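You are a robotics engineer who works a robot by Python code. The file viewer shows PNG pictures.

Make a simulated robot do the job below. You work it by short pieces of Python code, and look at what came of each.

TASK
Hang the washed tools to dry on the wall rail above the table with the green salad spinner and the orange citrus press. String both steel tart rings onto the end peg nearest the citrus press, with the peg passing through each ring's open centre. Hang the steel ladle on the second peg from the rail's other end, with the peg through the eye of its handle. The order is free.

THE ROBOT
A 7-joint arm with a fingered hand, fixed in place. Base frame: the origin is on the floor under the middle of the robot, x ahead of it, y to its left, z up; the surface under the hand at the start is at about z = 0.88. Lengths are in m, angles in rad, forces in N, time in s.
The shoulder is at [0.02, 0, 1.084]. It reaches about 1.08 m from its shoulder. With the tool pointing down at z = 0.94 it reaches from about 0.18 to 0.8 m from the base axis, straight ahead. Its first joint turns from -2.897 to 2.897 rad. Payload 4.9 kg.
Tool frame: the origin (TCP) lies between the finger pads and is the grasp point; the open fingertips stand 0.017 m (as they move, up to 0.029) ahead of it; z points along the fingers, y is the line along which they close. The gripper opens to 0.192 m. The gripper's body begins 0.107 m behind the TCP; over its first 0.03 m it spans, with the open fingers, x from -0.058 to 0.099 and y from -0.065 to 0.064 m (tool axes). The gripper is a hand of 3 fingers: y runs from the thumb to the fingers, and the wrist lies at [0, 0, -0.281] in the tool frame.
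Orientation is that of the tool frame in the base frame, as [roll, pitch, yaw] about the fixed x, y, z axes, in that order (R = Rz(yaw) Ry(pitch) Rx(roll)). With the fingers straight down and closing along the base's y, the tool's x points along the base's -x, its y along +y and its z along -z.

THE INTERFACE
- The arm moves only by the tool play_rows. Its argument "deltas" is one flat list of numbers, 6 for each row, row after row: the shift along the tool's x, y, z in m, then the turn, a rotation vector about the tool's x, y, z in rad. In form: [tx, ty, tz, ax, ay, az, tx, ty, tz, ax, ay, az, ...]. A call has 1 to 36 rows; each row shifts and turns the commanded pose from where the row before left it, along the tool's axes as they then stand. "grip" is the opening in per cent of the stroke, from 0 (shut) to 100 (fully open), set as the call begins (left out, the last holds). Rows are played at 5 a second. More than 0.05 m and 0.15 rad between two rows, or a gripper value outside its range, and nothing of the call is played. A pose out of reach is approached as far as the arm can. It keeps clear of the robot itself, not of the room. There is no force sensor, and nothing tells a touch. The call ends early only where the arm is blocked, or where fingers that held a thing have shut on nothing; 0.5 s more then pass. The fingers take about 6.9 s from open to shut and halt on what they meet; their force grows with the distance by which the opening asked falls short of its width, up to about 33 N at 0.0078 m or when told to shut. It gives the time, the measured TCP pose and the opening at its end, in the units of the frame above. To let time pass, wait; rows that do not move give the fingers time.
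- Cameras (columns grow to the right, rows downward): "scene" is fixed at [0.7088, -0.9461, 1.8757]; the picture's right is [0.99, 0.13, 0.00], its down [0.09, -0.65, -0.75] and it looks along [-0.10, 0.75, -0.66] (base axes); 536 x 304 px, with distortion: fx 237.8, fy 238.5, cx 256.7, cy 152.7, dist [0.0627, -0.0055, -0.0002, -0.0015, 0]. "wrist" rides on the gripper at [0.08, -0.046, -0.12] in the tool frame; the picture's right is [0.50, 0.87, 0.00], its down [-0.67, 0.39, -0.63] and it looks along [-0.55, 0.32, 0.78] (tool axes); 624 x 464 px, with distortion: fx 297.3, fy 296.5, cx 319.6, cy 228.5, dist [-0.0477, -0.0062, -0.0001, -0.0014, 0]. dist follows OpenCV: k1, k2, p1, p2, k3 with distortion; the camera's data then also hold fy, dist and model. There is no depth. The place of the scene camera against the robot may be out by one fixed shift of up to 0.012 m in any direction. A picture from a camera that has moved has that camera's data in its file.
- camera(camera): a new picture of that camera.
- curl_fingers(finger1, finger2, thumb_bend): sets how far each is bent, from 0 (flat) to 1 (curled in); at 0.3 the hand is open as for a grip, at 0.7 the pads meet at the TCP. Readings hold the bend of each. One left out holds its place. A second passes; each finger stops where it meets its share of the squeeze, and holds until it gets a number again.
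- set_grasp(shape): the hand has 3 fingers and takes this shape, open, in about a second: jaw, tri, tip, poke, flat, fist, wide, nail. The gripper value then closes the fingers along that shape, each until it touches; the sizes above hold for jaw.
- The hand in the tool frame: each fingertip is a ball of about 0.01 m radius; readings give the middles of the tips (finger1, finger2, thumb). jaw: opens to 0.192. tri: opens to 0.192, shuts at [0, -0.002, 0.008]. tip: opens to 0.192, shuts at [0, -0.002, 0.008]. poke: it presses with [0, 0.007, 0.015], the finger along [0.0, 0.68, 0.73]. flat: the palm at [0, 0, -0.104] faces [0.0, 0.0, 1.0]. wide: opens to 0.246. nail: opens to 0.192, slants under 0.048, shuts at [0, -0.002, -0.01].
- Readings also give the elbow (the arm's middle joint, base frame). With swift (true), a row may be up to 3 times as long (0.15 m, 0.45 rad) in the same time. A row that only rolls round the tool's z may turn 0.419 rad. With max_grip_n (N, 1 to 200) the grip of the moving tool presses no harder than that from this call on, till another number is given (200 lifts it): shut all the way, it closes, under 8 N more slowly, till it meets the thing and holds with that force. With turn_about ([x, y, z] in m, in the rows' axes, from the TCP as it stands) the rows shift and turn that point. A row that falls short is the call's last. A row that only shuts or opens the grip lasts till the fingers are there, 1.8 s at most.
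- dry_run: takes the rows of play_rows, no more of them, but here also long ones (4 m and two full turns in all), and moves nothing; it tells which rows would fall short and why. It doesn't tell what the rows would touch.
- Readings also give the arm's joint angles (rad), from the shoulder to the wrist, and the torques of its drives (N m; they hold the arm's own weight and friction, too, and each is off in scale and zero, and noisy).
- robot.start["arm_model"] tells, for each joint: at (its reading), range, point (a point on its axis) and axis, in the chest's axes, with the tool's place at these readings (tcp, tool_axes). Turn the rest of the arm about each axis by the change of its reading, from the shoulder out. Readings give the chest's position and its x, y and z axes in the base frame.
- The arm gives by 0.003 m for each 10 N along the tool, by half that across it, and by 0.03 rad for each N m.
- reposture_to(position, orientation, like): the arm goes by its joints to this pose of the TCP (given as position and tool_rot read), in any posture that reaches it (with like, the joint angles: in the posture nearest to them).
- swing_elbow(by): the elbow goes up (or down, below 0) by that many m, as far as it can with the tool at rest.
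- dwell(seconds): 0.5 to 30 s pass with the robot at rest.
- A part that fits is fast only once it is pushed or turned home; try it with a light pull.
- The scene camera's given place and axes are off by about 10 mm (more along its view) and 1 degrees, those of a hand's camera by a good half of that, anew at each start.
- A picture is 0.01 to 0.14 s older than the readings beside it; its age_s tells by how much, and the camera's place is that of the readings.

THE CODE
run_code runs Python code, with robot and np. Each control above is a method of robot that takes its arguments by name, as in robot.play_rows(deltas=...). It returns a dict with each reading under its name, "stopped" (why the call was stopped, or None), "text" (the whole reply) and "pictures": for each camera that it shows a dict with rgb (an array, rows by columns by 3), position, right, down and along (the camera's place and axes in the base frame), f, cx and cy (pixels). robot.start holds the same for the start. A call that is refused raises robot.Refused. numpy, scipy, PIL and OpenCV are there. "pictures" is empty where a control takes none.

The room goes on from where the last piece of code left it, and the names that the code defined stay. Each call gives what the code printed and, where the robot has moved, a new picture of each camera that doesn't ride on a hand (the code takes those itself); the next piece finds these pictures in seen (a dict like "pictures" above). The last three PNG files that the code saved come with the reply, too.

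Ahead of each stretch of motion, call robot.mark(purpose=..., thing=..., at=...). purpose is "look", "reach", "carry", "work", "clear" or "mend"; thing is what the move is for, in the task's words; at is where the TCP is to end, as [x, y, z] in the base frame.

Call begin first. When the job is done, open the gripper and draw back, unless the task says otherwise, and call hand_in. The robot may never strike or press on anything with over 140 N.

Request:
begin()

```text
The code runs in /workdir/runs/start0.
time: 0.0
position: [0.4563, -0.0821, 1.334]
tool_rot: [-3.141, -0.001, 3.141]
opening: 0.1921
shape: jaw
bend: [0.3, 0.3, 0.3]
fingertips: [[0.091, 0.0523, 0.0082], [-0.0908, 0.0534, 0.0077], [-0.0008, -0.1063, 0.007]]
joint angles: [0.031, 0.058, -0.059, 1.253, 0.0, 1.888, -1.602]
joint torques: [0.75, -13.61, -14.98, -12.64, -1.17, 0.15, 0.14]
elbow: [0.0724, -0.0028, 1.4457]
chest position: [-0.0, 0.0006, 1.0826]
chest axes: [[1.0, 0.0, 0.0], [0.0, 1.0, 0.0], [0.0, 0.0, 1.0]]
at 0 s; pictures: scene
```

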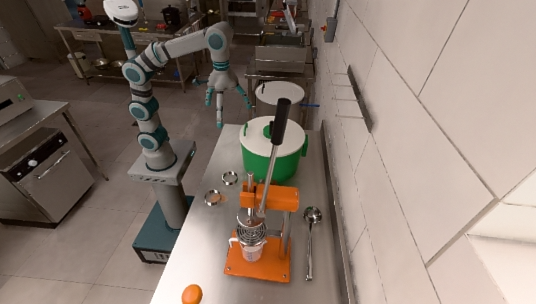

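```python
from PIL import Image
import cv2
print({k:v for k,v in robot.start.items() if k not in('pictures',)})
s=robot.camera(camera='scene'); w=robot.camera(camera='wrist')
print(s['text']); print(w['text'])
S=s['pictures']['scene']; W=w['pictures']['wrist']
print({k:v for k,v in S.items() if k!='rgb'});print({k:v for k,v in W.items() if k!='rgb'})
Image.fromarray(S['rgb']).resize((536*3,304*3),Image.LANCZOS).save('s.png')
Image.fromarray(W['rgb']).resize((624*2,464*2),Image.LANCZOS).save('w.png')
```

```text
{'stopped': None, 'text': 'time: 0.0\nposition: [0.4563, -0.0821, 1.334]\ntool_rot: [-3.141, -0.001, 3.141]\nopening: 0.1921\nshape: jaw\nbend: [0.3, 0.3, 0.3]\nfingertips: [[0.091, 0.0523, 0.0082], [-0.0908, 0.0534, 0.0077], [-0.0008, -0.1063, 0.007]]\njoint angles: [0.031, 0.058, -0.059, 1.253, 0.0, 1.888, -1.602]\njoint torques: [0.75, -13.61, -14.98, -12.64, -1.17, 0.15, 0.14]\nelbow: [0.0724, -0.0028, 1.4457]\nchest position: [-0.0, 0.0006, 1.0826]\nchest axes: [[1.0, 0.0, 0.0], [0.0, 1.0, 0.0], [0.0, 0.0, 1.0]]', 'time': 0.0, 'position': [0.4563, -0.0821, 1.334], 'tool_rot': [-3.141, -0.001, 3.141], 'opening': 0.1921, 'shape': 'jaw', 'bend': [0.3, 0.3, 0.3], 'fingertips': [[0.091, 0.0523, 0.0082], [-0.0908, 0.0534, 0.0077], [-0.0008, -0.1063, 0.007]], 'joint angles': [0.031, 0.058, -0.059, 1.253, 0.0, 1.888, -1.602], 'joint torques': [0.75, -13.61, -14.98, -12.64, -1.17, 0.15, 0.14], 'elbow': [0.0724, -0.0028, 1.4457], 'chest position': [-0.0, 0.0006, 1.0826], 'chest axes': [[1.0, 0.0, 0.0], [0.0, 1.0, 0.0], [0.0, 0.0, 1.0]], 'arm_model': {'at': [0.03211, 0.05812, -0.05882, 1.25402, -0.00017, 1.88827, -1.60274], 'range': [[-2.86234, 2.86234], [-1.46608, 2.05949], [-0.45379, 1.65806], [0.03491, 2.56563], [-2.86234, 2.86234], [-2.00713, 2.00713], [-3.00197, 3.00197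]], 'point': [[0.02, 0.0, -0.1732], [0.02, 0.0, 0.0002], [0.0304, -0.0004, 0.1808], [0.0699, -0.0016, 0.3617], [0.1855, -0.0054, 0.4414], [0.4553, -0.0823, 0.5309], [0.4553, -0.0823, 0.4609]], 'axis': [[0.0, 0.0, -1.0], [0.0321, 0.9995, 0.0], [0.0321, 0.9995, 0.0], [0.0321, 0.9995, 0.0], [0.9495, -0.0305, 0.3123], [0.0321, 0.9995, -0.0001], [0.0001, -0.0001, -1.0]], 'slides': [False, False, False, False, False, False, False], 'tcp': [0.4553, -0.0823, 0.2497], 'tool_axes': [[-1.0, 0.0001, -0.0001], [0.0001, 1.0, -0.0001], [0.0001, -0.0001, -1.0]]}}
taken
taken
{'position': array([ 0.7088, -0.9461,  1.8757]), 'right': array([0.991 , 0.1342, 0.    ]), 'down': array([ 0.0882, -0.6513, -0.7536]), 'along': array([-0.1011,  0.7468, -0.6573]), 'f': 237.8, 'cx': 256.7, 'cy': 152.7, 'fy': 238.5, 'dist': array([ 0.0627, -0.0055, -0.0002, -0.0015,  0.    ]), 'model': 'radial', 'age_s': 0.087}
{'position': array([ 0.3748, -0.1281,  1.4525]), 'right': array([-0.4981,  0.8671, -0.0012]), 'down': array([0.6721, 0.387 , 0.6312]), 'along': array([ 0.5479,  0.3136, -0.7756]), 'f': 297.3, 'cx': 319.6, 'cy': 228.5, 'fy': 296.5, 'dist': array([-0.0477, -0.0062, -0.0001, -0.0014,  0.    ]), 'model': 'radial', 'age_s': 0.047}
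at 0 s; pictures: s.png, w.png
```

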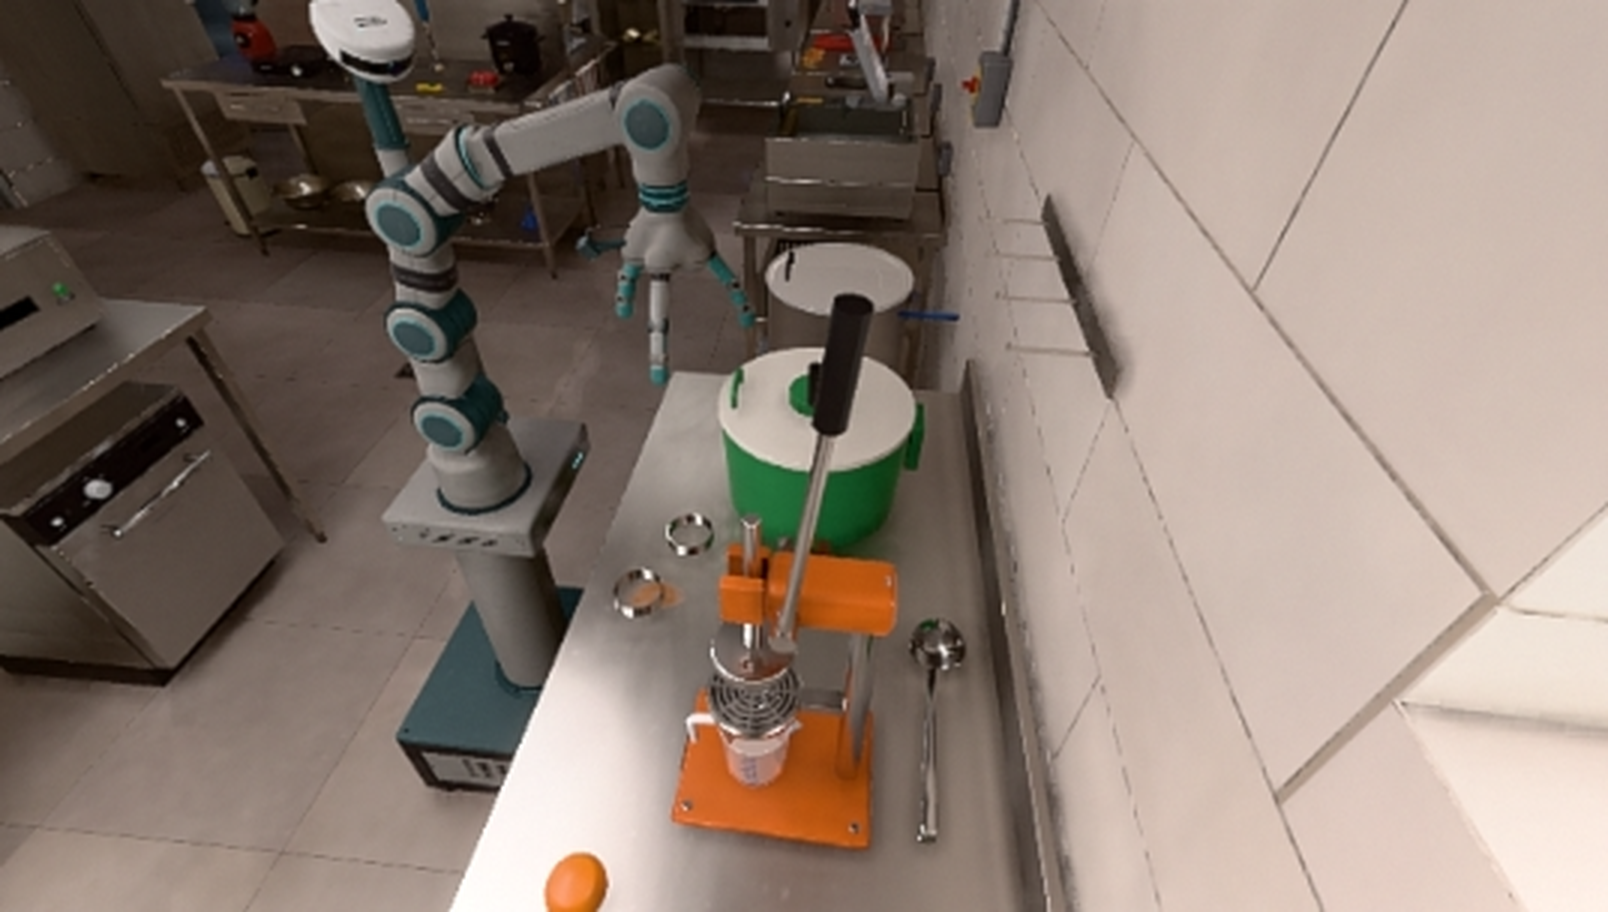

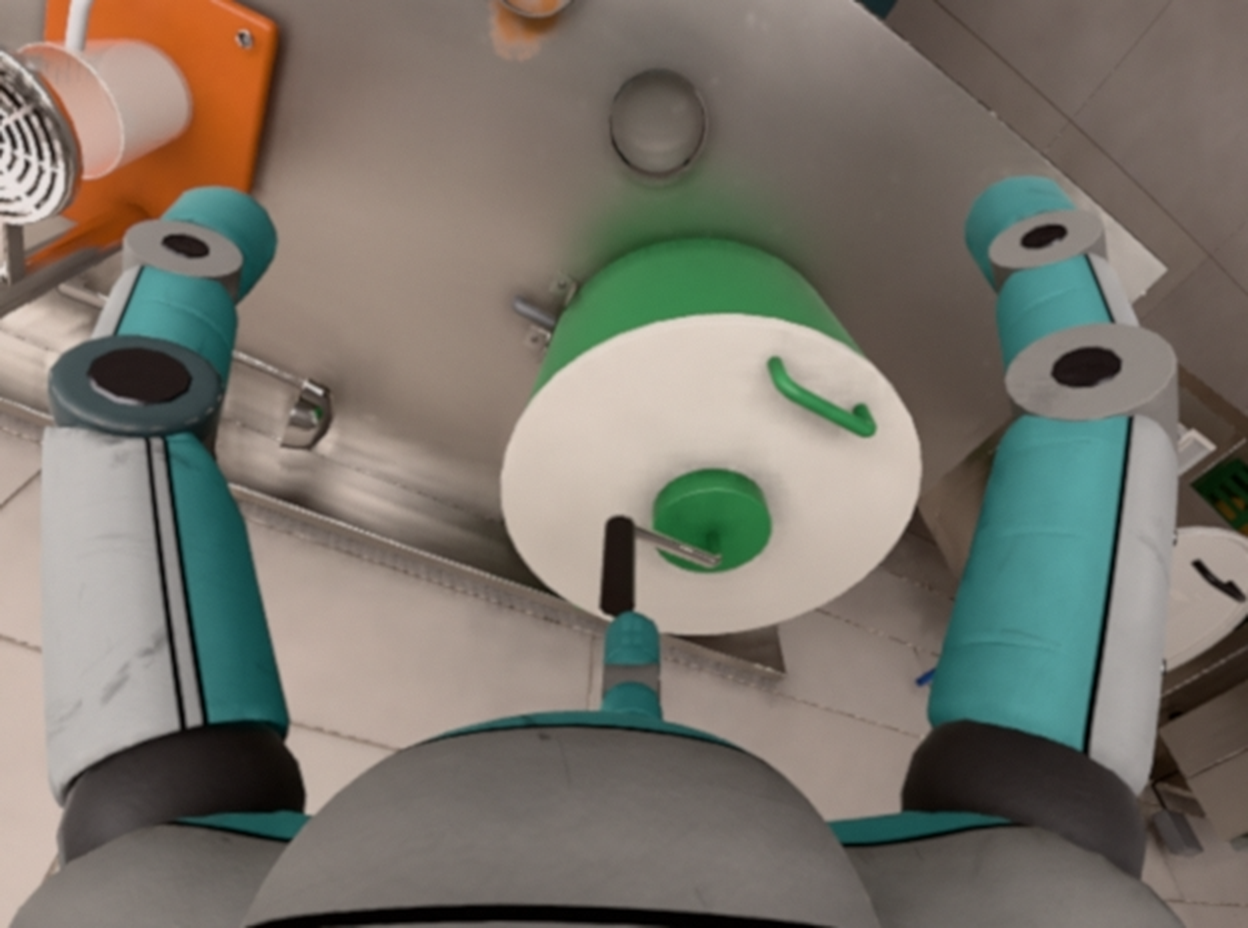

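```python
from scipy.spatial.transform import Rotation as Rot
from PIL import ImageDraw
np.set_printoptions(precision=4,suppress=True)
def Kd(P): return np.array([[P['f'],0,P['cx']],[0,P['fy'],P['cy']],[0,0,1.]]),np.array(P['dist'],float)
def Rc(P):
    M=np.array([P['right'],P['down'],P['along']]).T
    u,_,vt=np.linalg.svd(M); return u@vt
def ray(P,u,v):
    K,d=Kd(P); p=cv2.undistortPoints(np.array([[[u,v]]],float),K,d)[0,0]
    r=Rc(P)@np.array([p[0],p[1],1]); return np.array(P['position']),r/np.linalg.norm(r)
def hit(P,u,v,z=None,x=None,y=None):
    o,r=ray(P,u,v)
    i,val=(2,z) if z is not None else ((0,x) if x is not None else (1,y))
    return o+r*(val-o[i])/r[i]
def proj(P,X):
    X=np.atleast_2d(np.array(X,float)); K,d=Kd(P); c=(X-P['position'])@Rc(P)
    return cv2.projectPoints(c,np.zeros(3),np.zeros(3),K,d)[0][:,0]
def tri(obs):
    A=np.zeros((3,3));b=np.zeros(3)
    for P,u,v in obs:
        o,r=ray(P,u,v); M=np.eye(3)-np.outer(r,r);A+=M;b+=M@o
    X=np.linalg.solve(A,b)
    return X,[ (proj(P,X)[0]-[u,v]).round(1) for P,u,v in obs]
def crop(P,x0,y0,x1,y1,k,name,pts=None,grid=10,gam=1.0):
    a=P['rgb'] if isinstance(P,dict) else P
    a=(255*(np.asarray(a,float)/255)**gam).clip(0,255).astype(np.uint8)
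    im=Image.fromarray(a).crop((x0,y0,x1,y1)).resize(((x1-x0)*k,(y1-y0)*k),Image.BICUBIC)
    d=ImageDraw.Draw(im)
    for x in range((x0//grid+1)*grid,x1,grid):
        X=(x-x0+.5)*k; d.line([X,0,X,8],fill=(255,255,0)); d.text((X+2,8),str(x),fill=(255,255,0))
    for y in range((y0//grid+1)*grid,y1,grid):
        Y=(y-y0+.5)*k; d.line([0,Y,8,Y],fill=(255,255,0)); d.text((10,Y-5),str(y),fill=(255,255,0))
    if pts is not None:
        for u,v in pts:
            X=(u-x0+.5)*k;Y=(v-y0+.5)*k; d.ellipse([X-1.5,Y-1.5,X+1.5,Y+1.5],fill=(255,0,0))
    im.save(name)
def avgpic(cam,n=6):
    Ps=[robot.camera(camera=cam)['pictures'][cam] for i in range(n)]
    P=dict(Ps[-1]); P['rgb']=np.mean([p['rgb'] for p in Ps],0).round().astype(np.uint8); return P
S0=avgpic('scene');W0=avgpic('wrist')
print(np.abs(S0['rgb'].astype(float)-S['rgb']).mean())
crop(S0,315,55,395,145,11,'a.png');crop(S0,285,195,340,290,11,'b.png');crop(S0,195,160,250,215,16,'c.png')
```

```text
0.6197773468185389
at 0 s; pictures: a.png, b.png, c.png
```

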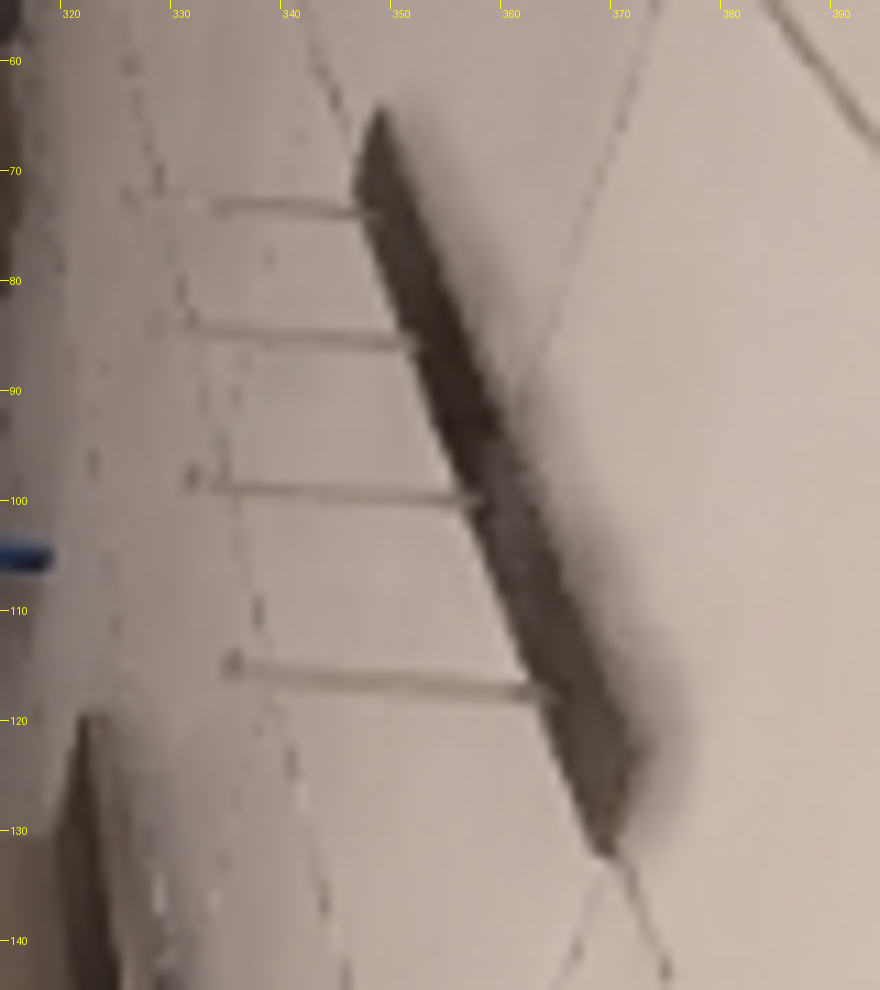

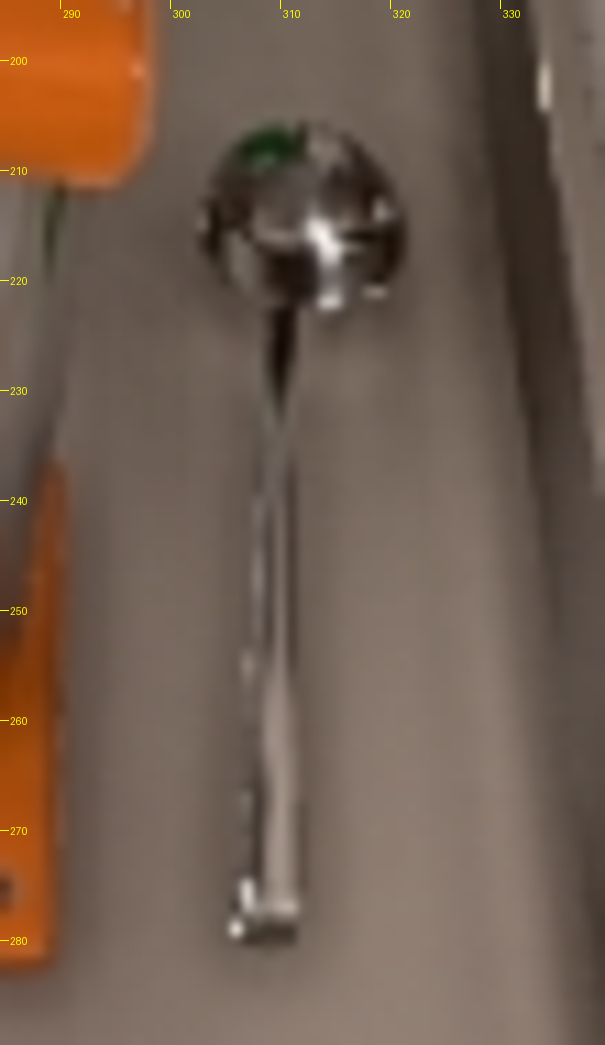

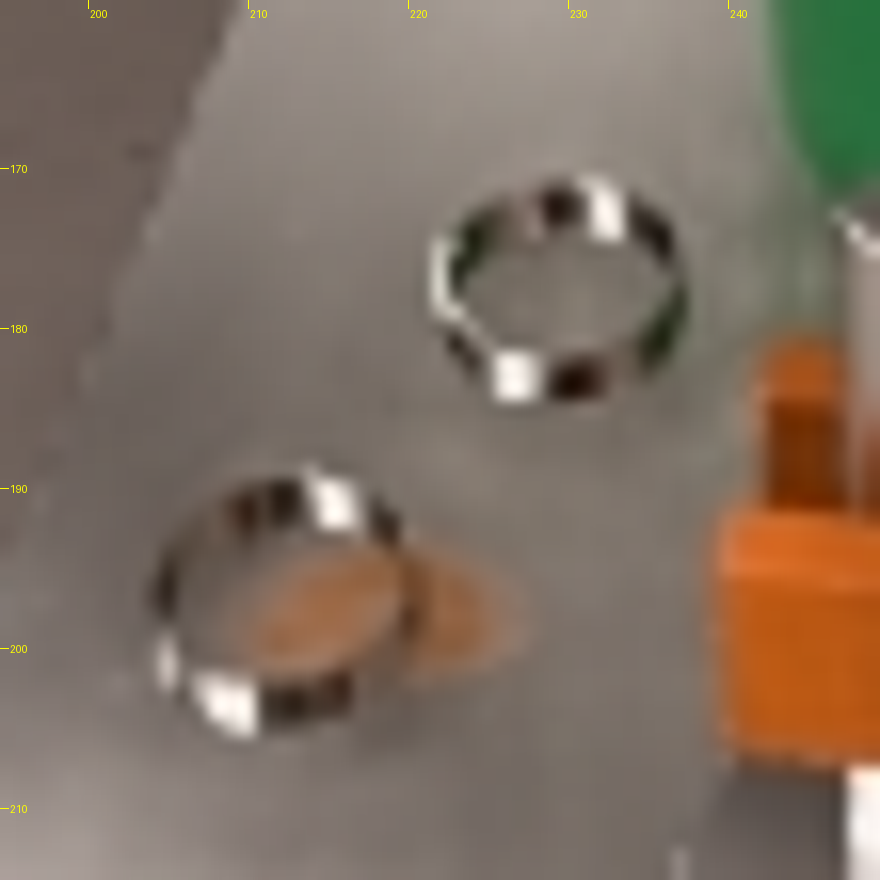

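```python
crop(W0,230,0,380,110,8,'a.png');crop(W0,0,110,200,270,6,'b.png');crop(S0,205,85,345,295,5,'c.png')
print('ring A',tri([(S0,229.6,177.6),(W0,329,62)]))
print('table corner',tri([(S0,224,124),(W0,583,134.5)]))
print('spinner knob top',tri([(S0,271.5,122),(W0,308.5,303)]))
print('ladle bowl',tri([(S0,312,214.5),(W0,152,208)]))
print('backsplash far top',tri([(S0,322,119.6),(W0,392.5,337.5)]))
for n,(u,v) in dict(A=(229.6,177.6),B=(212.4,197.2),bowl=(312,214.5),end=(309,279),tab1=(224,124),tab2=(151,303),b1=(320,130.5),b2=(342,303),pr1=(223.5,274),pr2=(289,282)).items(): print(n,hit(S0,u,v,z=.88),hit(S0,u,v,z=.89))
```

```text
ring A (array([ 0.4426, -0.0717,  0.9085]), [array([ 0.6, -0.2]), array([ 0.1, -2.3])])
table corner (array([0.2975, 0.3961, 0.933 ]), [array([ 0.1, -0.1]), array([ 0. , -0.4])])
spinner knob top (array([0.6486, 0.0145, 1.2284]), [array([-0.5,  0.9]), array([1.1, 3.9])])
ladle bowl (array([ 0.8783, -0.2635,  0.9254]), [array([ 0.3, -0.2]), array([-0.2, -0.8])])
backsplash far top (array([0.962 , 0.4586, 0.9832]), [array([-0.1,  0.3]), array([0.3, 0.8])])
A [ 0.4319 -0.0481  0.88  ] [ 0.4347 -0.0571  0.89  ]
B [ 0.3736 -0.1955  0.88  ] [ 0.377  -0.2031  0.89  ]
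bowl [ 0.8851 -0.2324  0.88  ] [ 0.8833 -0.2396  0.89  ]
end [ 0.8599 -0.5312  0.88  ] [ 0.8584 -0.5354  0.89  ]
tab1 [0.2739 0.4707 0.88  ] [0.2783 0.4565 0.89  ]
tab2 [ 0.2875 -0.6855  0.88  ] [ 0.2917 -0.6881  0.89  ]
b1 [0.969  0.4824 0.88  ] [0.9664 0.468  0.89  ]
b2 [ 0.975 -0.595  0.88 ] [ 0.9724 -0.5986  0.89  ]
pr1 [ 0.5233 -0.5586  0.88  ] [ 0.5252 -0.5625  0.89  ]
pr2 [ 0.7827 -0.5532  0.88  ] [ 0.7819 -0.5571  0.89  ]
at 0 s; pictures: a.png, b.png, c.png
```

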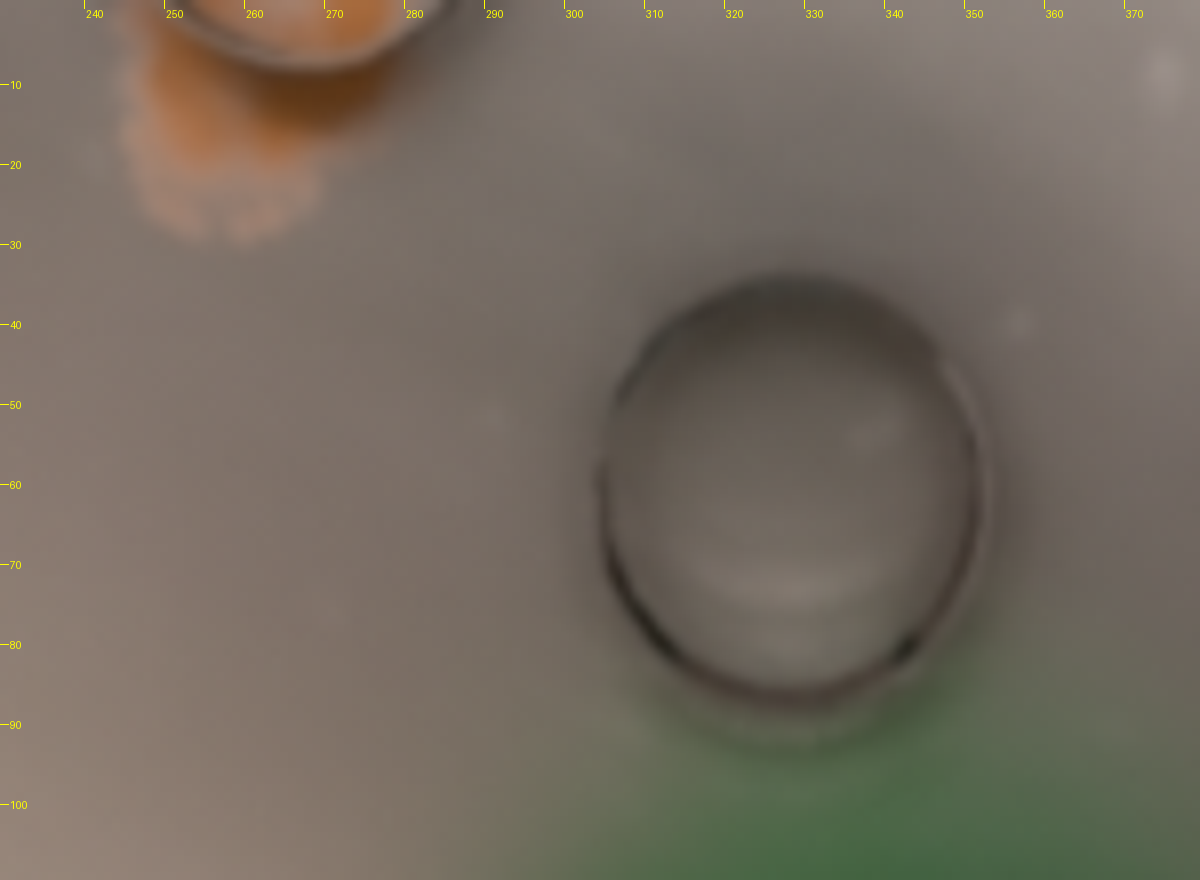

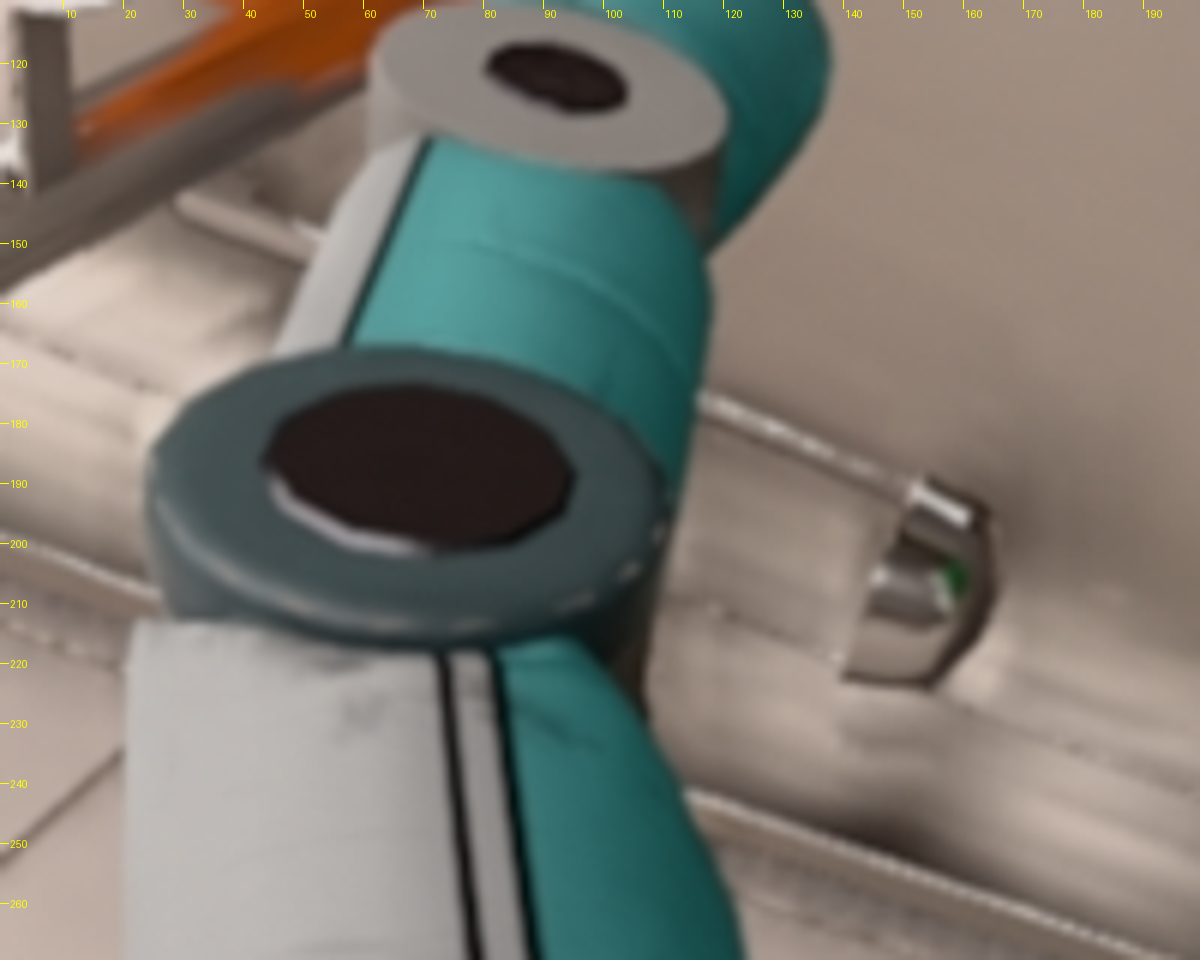

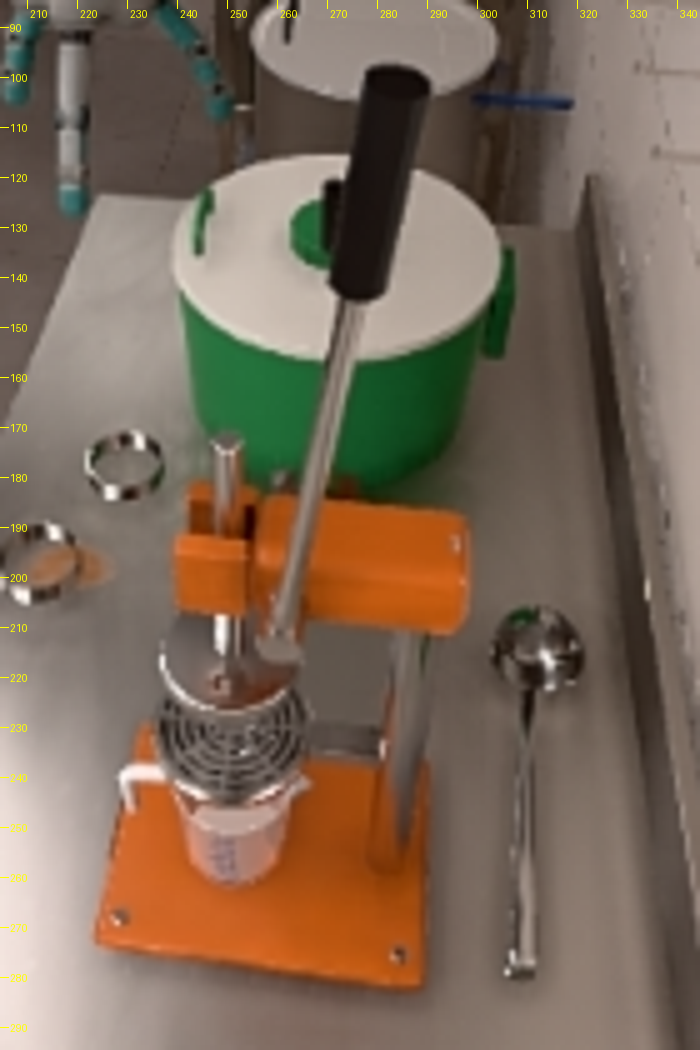

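```python
for xw in (0.97,0.985):
  for b,t in (((348.5,74),(326,72.5)),((352.5,85.8),(328.7,84)),((358,100),(332,98.4)),((364.5,117.6),(335.6,115.2))):
    B=hit(S0,*b,x=xw); T=hit(S0,*t,y=B[1]); print(xw,B,T)
def pose(r): return np.array(r['position']),Rot.from_euler('xyz',r['tool_rot']).as_matrix()
p,R=pose(robot.start)
tips=p+np.array(robot.start['fingertips'])@R.T
print(proj(S0,tips),proj(W0,tips))
crop(S0,185,60,265,135,12,'a.png',proj(S0,tips));crop(W0,0,0,624,464,2,'b.png',proj(W0,tips),grid=50)
for n,(u,v) in dict(levtop=(284,100),levbot=(260.5,214),body=(297,188),body2=(297,210),ram=(250,172)).items(): print(n,[hit(S0,u,v,y=y) for y in(-.42,-.47,-.52)])
for n,(u,v) in dict(c1=(233,229.5),c2=(290,237),col=(282,258)).items(): print(n,hit(S0,u,v,z=.9))
```

```text
0.97 [0.97   0.1188 1.441 ] [0.874  0.1188 1.4435]
0.97 [0.97   0.0067 1.4396] [0.8764 0.0067 1.4425]
0.97 [ 0.97   -0.1142  1.442 ] [ 0.878  -0.1142  1.4427]
0.97 [ 0.97   -0.2327  1.4423] [ 0.878  -0.2327  1.4444]
0.985 [0.985  0.1799 1.4161] [0.8834 0.1799 1.4187]
0.985 [0.985  0.0615 1.4146] [0.886  0.0615 1.4176]
0.985 [ 0.985  -0.0664  1.4171] [ 0.8877 -0.0664  1.4179]
0.985 [ 0.985  -0.1918  1.4174] [ 0.8877 -0.1918  1.4197]
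[[208.5521 105.4637]
 [248.3585 108.2338]
 [219.6575 127.0074]] [[527.6212 117.2978]
 [320.1636 326.8132]
 [102.9316 118.9547]]
levtop [array([ 0.7047, -0.42  ,  1.5902]), array([ 0.7051, -0.47  ,  1.6174]), array([ 0.7055, -0.52  ,  1.6445])]
levbot [array([ 0.6522, -0.42  ,  1.1074]), array([ 0.6576, -0.47  ,  1.1804]), array([ 0.6629, -0.52  ,  1.2534])]
body [array([ 0.7709, -0.42  ,  1.2752]), array([ 0.765 , -0.47  ,  1.3323]), array([ 0.7591, -0.52  ,  1.3893])]
body2 [array([ 0.7836, -0.42  ,  1.1577]), array([ 0.7765, -0.47  ,  1.226 ]), array([ 0.7694, -0.52  ,  1.2942])]
ram [array([ 0.6159, -0.42  ,  1.3283]), array([ 0.6247, -0.47  ,  1.3804]), array([ 0.6336, -0.52  ,  1.4324])]
c1 [ 0.5233 -0.3755  0.9   ]
c2 [ 0.7804 -0.3774  0.9   ]
col [ 0.7502 -0.4744  0.9   ]
at 0 s; pictures: a.png, b.png
```

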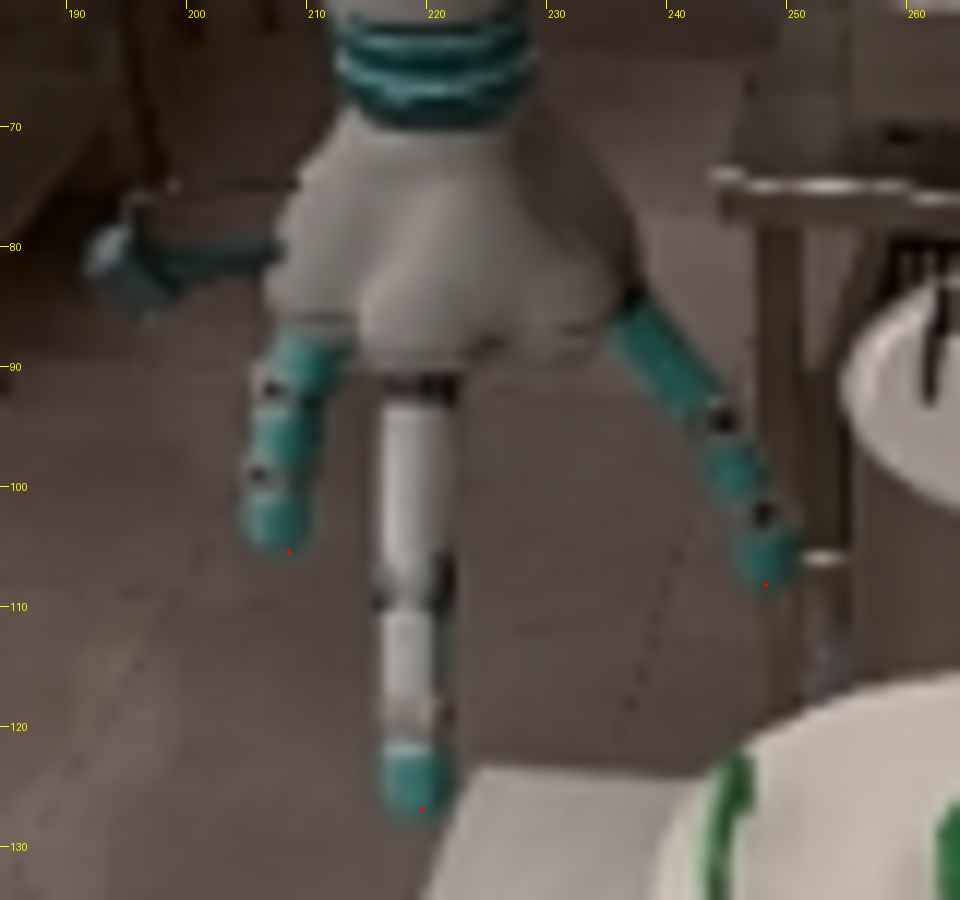

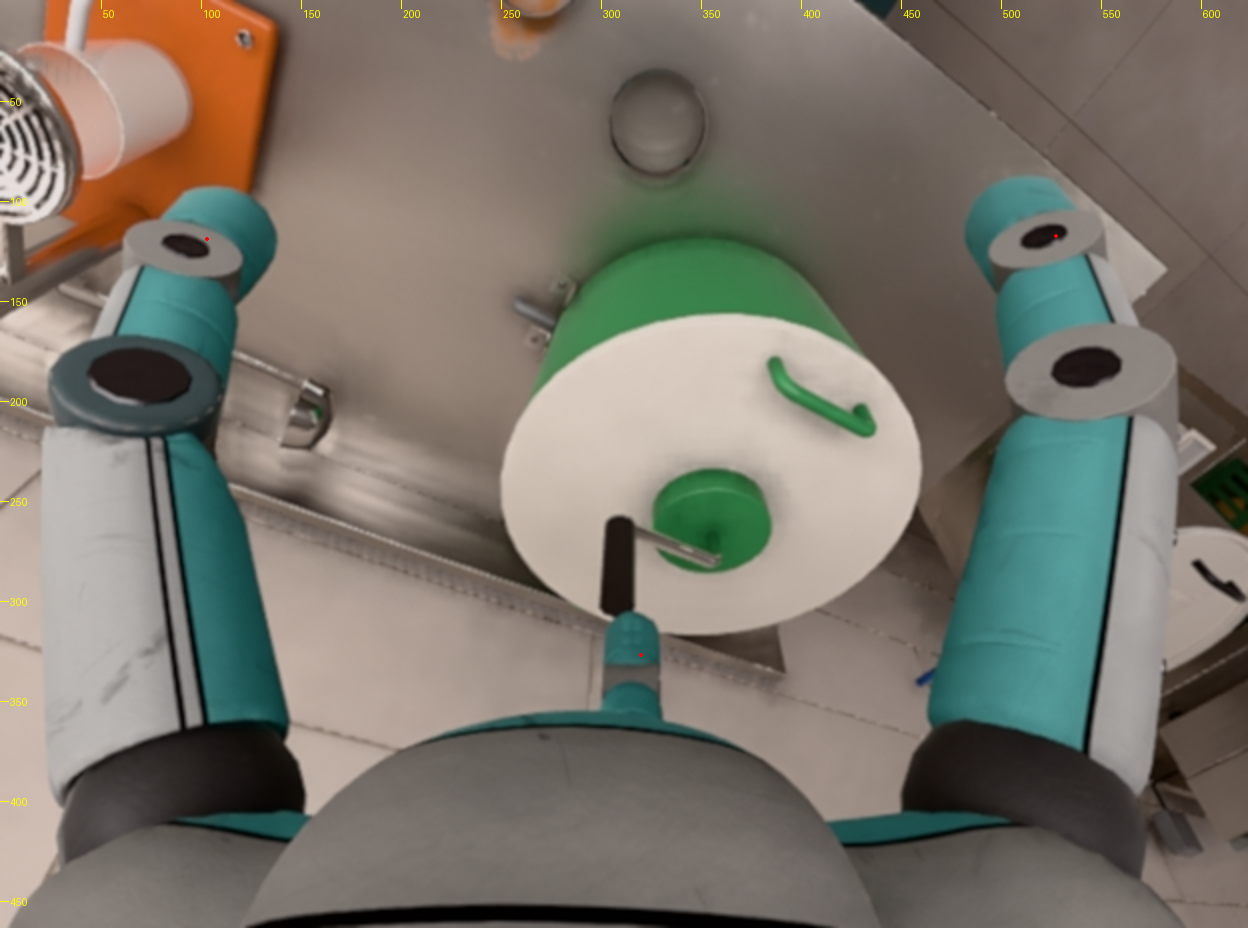

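```python
from scipy.optimize import least_squares
from scipy.interpolate import CubicSpline, PchipInterpolator
from scipy.spatial.transform import RotationSpline, Slerp
AM=robot.start['arm_model']; CH=np.array([0,0,1.0835])
def fk(q):
    T=np.eye(4); pts=[]
    for i in range(7):
        a=np.array(AM['axis'][i]);a/=np.linalg.norm(a);c=np.array(AM['point'][i])
        pts.append(T[:3,:3]@c+T[:3,3]+CH)
        Ri=Rot.from_rotvec(a*(q[i]-AM['at'][i])).as_matrix(); M=np.eye(4);M[:3,:3]=Ri;M[:3,3]=c-Ri@c; T=T@M
    return T[:3,:3]@np.array(AM['tcp'])+T[:3,3]+CH, T[:3,:3]@np.array(AM['tool_axes']).T, np.array(pts)
LO,HI=np.array(AM['range']).T
def ik(p,R,q0):
    f=lambda q:(lambda a:np.r_[a[0]-p,0.3*Rot.from_matrix(a[1]@R.T).as_rotvec(),0.002*(q-q0)])(fk(q))
    s=least_squares(f,np.clip(q0,LO+1e-3,HI-1e-3),bounds=(LO,HI)); return s.x,np.linalg.norm(s.fun[:6])
RD=np.diag([-1.,1,-1])
def Rx(a):return Rot.from_euler('x',a,degrees=True).as_matrix()
def Ry(a):return Rot.from_euler('y',a,degrees=True).as_matrix()
def Rz(a):return Rot.from_euler('z',a,degrees=True).as_matrix()
cmd=[np.array([0.4553,-0.0823,1.3332]),RD.copy()]; last=robot.start
def plan(wps,v=0.04,w=0.12,start=None):
    st=start or cmd
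    P=np.array([st[0]]+[np.array(a,float) for a,b in wps]); Rs=Rot.from_matrix([st[1]]+[b for a,b in wps])
    d=[max(np.linalg.norm(P[i+1]-P[i])/v,(Rs[i].inv()*Rs[i+1]).magnitude()/w,1e-3) for i in range(len(P)-1)]
    t=np.r_[0,np.cumsum(d)]; cp=PchipInterpolator(t,P); cr=Slerp(t,Rs)
    n=max(1,int(np.ceil(t[-1])))+(2 if t[-1]>1.5 else 0)
    while True:
        sp=np.minimum(np.minimum(np.arange(1,n+1),np.arange(n,0,-1))/3.,1); s=np.cumsum(sp)/sp.sum()*t[-1]; s[-1]=t[-1]
        pp=np.r_[[P[0]],cp(s)]; rr=[st[1]]+list(cr(np.clip(s,0,t[-1])).as_matrix())
        rows=np.array([np.r_[rr[i].T@(pp[i+1]-pp[i]),Rot.from_matrix(rr[i].T@rr[i+1]).as_rotvec()] for i in range(n)])
        if np.linalg.norm(rows[:,:3],axis=1).max()<0.049 and np.linalg.norm(rows[:,3:],axis=1).max()<0.148: return rows,pp,rr
        n+=1
def show(r):
    p,R=pose(r); print('t',r['time'],'stop',r['stopped'],'p',p,'err',p-cmd[0],Rot.from_matrix(R@cmd[1].T).as_rotvec(),'open',r['opening'],'\n tips',r['fingertips'],'bend',r['bend'],'\n q',r['joint angles'],'tq',r['joint torques'])
LOG=[]
def go(wps,v=0.04,w=0.12,**kw):
    global last
    rows,pp,rr=plan(wps,v,w)
    for i in range(0,len(rows),36):
        r=robot.play_rows(deltas=[float(x) for x in rows[i:i+36].ravel()],**kw); j=min(i+36,len(rows))
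        cmd[0],cmd[1]=pp[j].copy(),rr[j].copy(); last=r; LOG.append({k:x for k,x in r.items() if k!='pictures'})
        if r['stopped']: print(r['text']); break
    show(r); return r
def dry(wps,v=0.04,w=0.12):
    rows,_,_=plan(wps,v,w); print(len(rows),robot.dry_run(deltas=[float(x) for x in rows[:36].ravel()])['text'])
def circ(P,uv,z):
    X=np.array([hit(P,u,v,z=z) for u,v in uv])[:,:2]
    s=least_squares(lambda c:np.linalg.norm(X-c[:2],axis=1)-c[2],np.r_[X.mean(0),.05]); return s.x,s.fun.std()
for z in(1.10,1.12,1.14):
    print(z,circ(W0,[(251,240),(270,192),(310,165),(360,157),(420,172),(460,230),(430,292),(350,316),(280,292)],z),circ(S0,[(238.5,139),(250,121),(270,117.3),(304.5,139),(275,158.5),(250,153.5)],z))
ra=[(304.5,60),(307,49),(328,34),(347,45),(352.5,62),(343,81),(328,87),(312,80.5)]
print(circ(W0,ra,.9),circ(W0,ra,.88))
print(hit(S0,212.4+.6,197.2+2.3,z=.89),hit(S0,229.6+.6,177.6+2.3,z=.89),circ(W0,[(252,0),(259,6),(268,8),(279,5),(286,0)],.9))
```

```text
1.1 (array([0.641 , 0.0931, 0.1722]), np.float64(0.004179746312177723)) (array([0.6471, 0.0839, 0.1807]), np.float64(0.002483612444915139))
1.12 (array([0.6259, 0.0806, 0.1624]), np.float64(0.00394259758524565)) (array([0.6487, 0.0574, 0.176 ]), np.float64(0.00241957705894337))
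1.14 (array([0.6108, 0.068 , 0.1527]), np.float64(0.0037054488583135804)) (array([0.6503, 0.0308, 0.1714]), np.float64(0.002355541672971592))
(array([ 0.4472, -0.0705,  0.0398]), np.float64(0.00045691872880415576)) (array([ 0.4498, -0.0684,  0.0413]), np.float64(0.0004734587732857535))
[ 0.3841 -0.2169  0.89  ] [ 0.4418 -0.0736  0.89  ] (array([ 0.3948, -0.205 ,  0.0368]), np.float64(0.0004506371478982949))
at 0 s; pictures: none, as the robot has not moved
```

```python
RG=Rz(-30)@RD
robot.mark(purpose='reach',thing='first steel tart ring',at=[0.446,-0.071,0.90])
r=go([((0.425,-0.087,1.01),RG)],grip=58)
r1=r;W1=avgpic('wrist',3);S1=avgpic('scene',3)
crop(W1,0,0,624,464,2,'a.png',grid=50)
p,R=pose(r);tips=p+np.array(r['fingertips'])@R.T
crop(S1,185,120,265,210,10,'b.png',proj(S1,tips));print(proj(S1,tips),W1['position'])
```

```text
t 2.6 stop None p [ 0.424  -0.0873  1.0106] err [-0.001  -0.0003  0.0006] [-0.005   0.0006  0.001 ] open 0.1112 
 tips [[0.0561, 0.0336, 0.0084], [-0.0559, 0.0333, 0.0076], [0.0006, -0.0644, 0.0078]] bend [0.47, 0.47, 0.47] 
 q [0.044, -0.218, 0.283, 1.958, -0.003, 1.122, -1.091] tq [0.61, -11.59, -16.01, -13.08, -1.13, 0.12, 0.13]
[[221.4459 158.9975]
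 [237.0064 167.8115]
 [215.7755 173.8108]] [ 0.3325 -0.0879  1.1283]
at 3 s; pictures: scene, a.png, b.png
```

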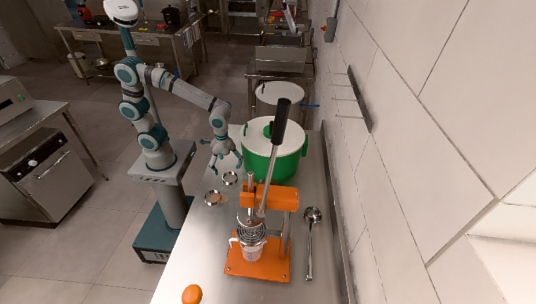

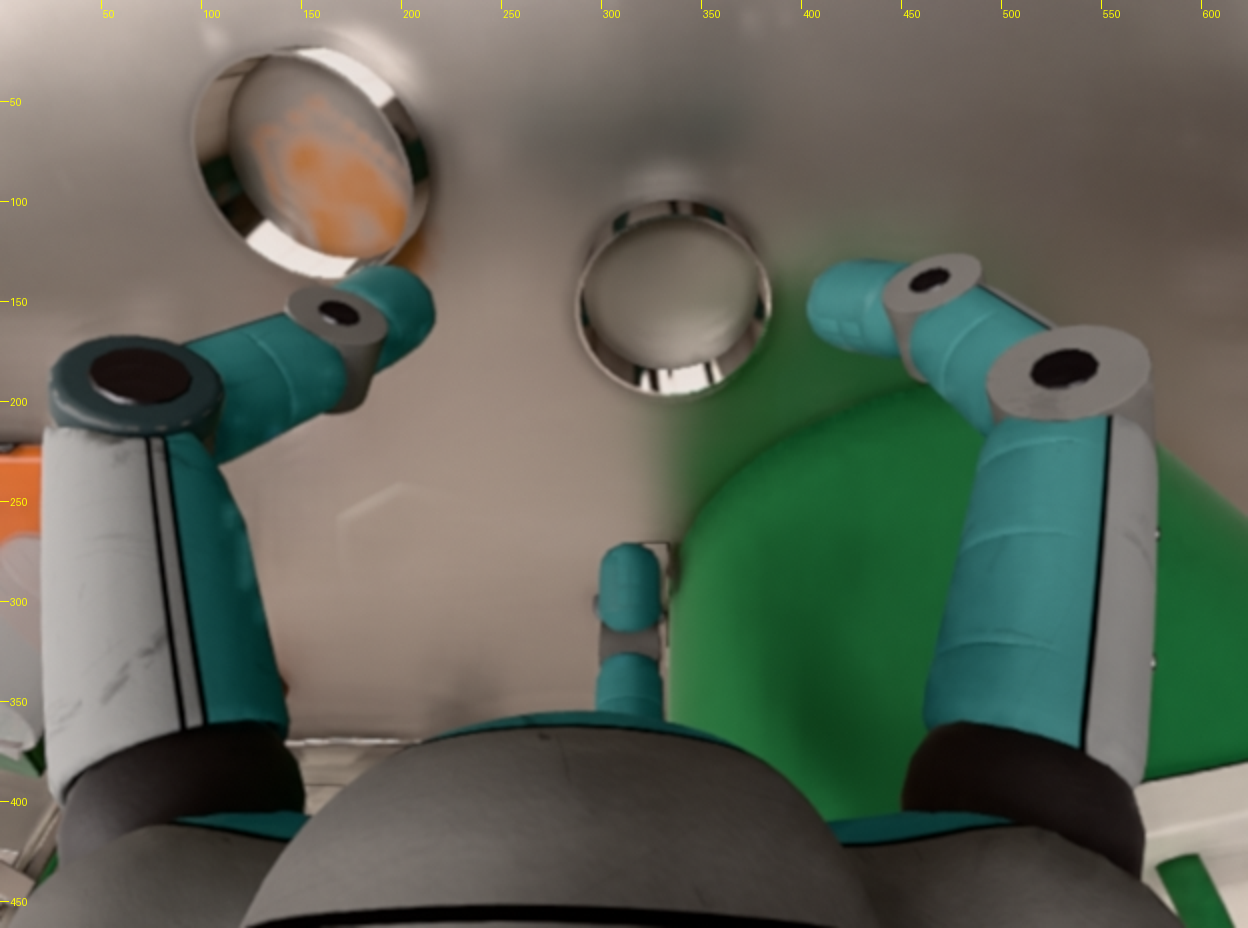

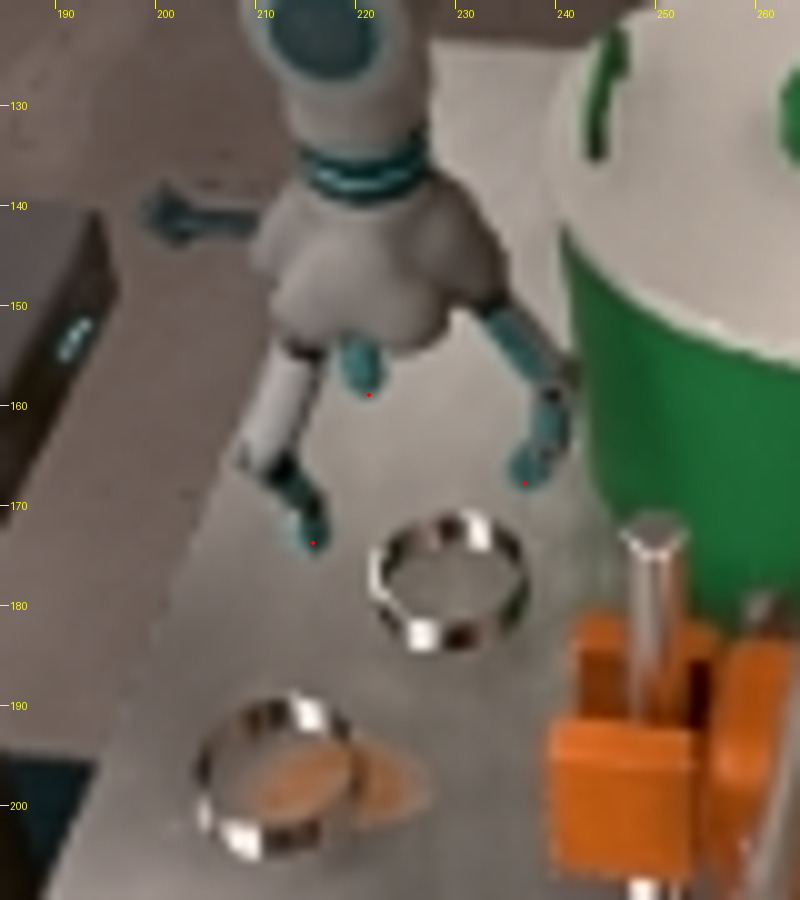

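```python
crop(W1,275,90,395,210,8,'a.png');crop(W1,85,10,225,150,7,'b.png')
```

```text
at 3 s; pictures: a.png, b.png
```

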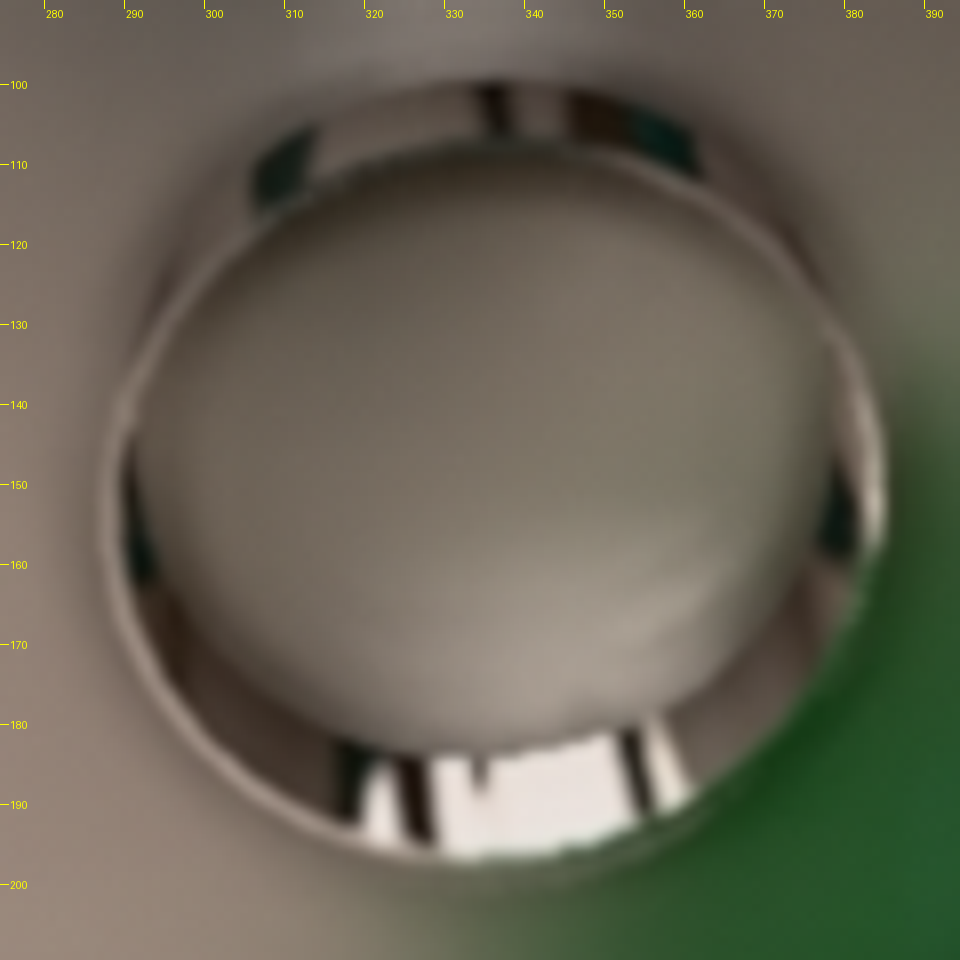

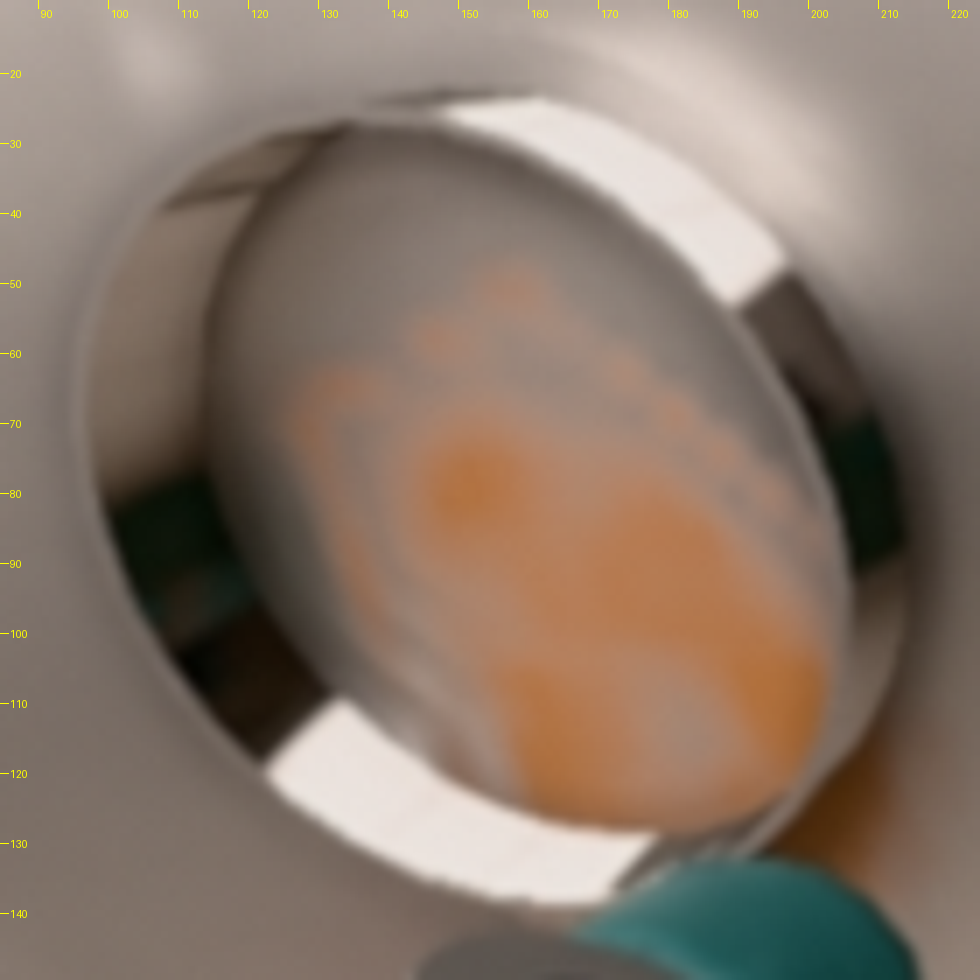

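```python
def un(pts,x0,y0,k): return [(x0+u/k-.5,y0+v/k-.5) for u,v in pts]
tA=un([(110,520),(135,380),(220,262),(350,180),(500,148),(650,178),(790,272),(865,420),(873,530),(810,700),(680,815),(480,866),(300,825),(160,690)],275,90,8)
bA=un([(370,765),(450,757),(550,745),(640,725),(825,540),(152,570)],275,90,8); bAo=un([(315,125),(490,83),(620,100),(690,135)],275,90,8)
tB=un([(82,400),(110,270),(200,168),(350,118),(500,137),(650,226),(740,322),(830,500),(846,640),(800,790),(590,910),(420,885),(255,775),(130,590)],85,10,7)
bB=un([(340,700),(440,780),(550,826),(650,834),(207,470),(250,590)],85,10,7); bBo=un([(550,100),(680,165),(787,260),(880,420),(905,540)],85,10,7)
for z in (.89,.9,.91): print(z,circ(W1,tA,z),circ(W0,ra,z),circ(W1,tB,z))
for z in (.87,.88,.89): print(z,circ(W1,bA+bAo,z),circ(W1,bB+bBo,z))
```

```text
0.89 (array([ 0.4459, -0.0745,  0.0415]), np.float64(0.00025329909157516603)) (array([ 0.4485, -0.0694,  0.0406]), np.float64(0.0004651887510449589)) (array([ 0.3882, -0.2167,  0.0413]), np.float64(0.0004997640484394189))
0.9 (array([ 0.4411, -0.075 ,  0.0398]), np.float64(0.00024266967103067267)) (array([ 0.4472, -0.0705,  0.0398]), np.float64(0.00045691872880415576)) (array([ 0.3858, -0.2113,  0.0396]), np.float64(0.00047879199437146197))
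0.91 (array([ 0.4364, -0.0756,  0.038 ]), np.float64(0.0002320402504861885)) (array([ 0.4459, -0.0715,  0.0391]), np.float64(0.00044864870656336506)) (array([ 0.3835, -0.2059,  0.0379]), np.float64(0.0004578199403035055))
0.87 (array([ 0.4442, -0.0748,  0.0412]), np.float64(0.0009222481102969134)) (array([ 0.387 , -0.2158,  0.0411]), np.float64(0.0002754729190103926))
0.88 (array([ 0.4399, -0.0754,  0.0397]), np.float64(0.000886543576410069)) (array([ 0.3849, -0.2109,  0.0395]), np.float64(0.00026480807506882285))
0.89 (array([ 0.4356, -0.0759,  0.0381]), np.float64(0.0008508390425232483)) (array([ 0.3828, -0.2059,  0.0379]), np.float64(0.00025414323112727376))
at 3 s; pictures: none, as the robot has not moved
```

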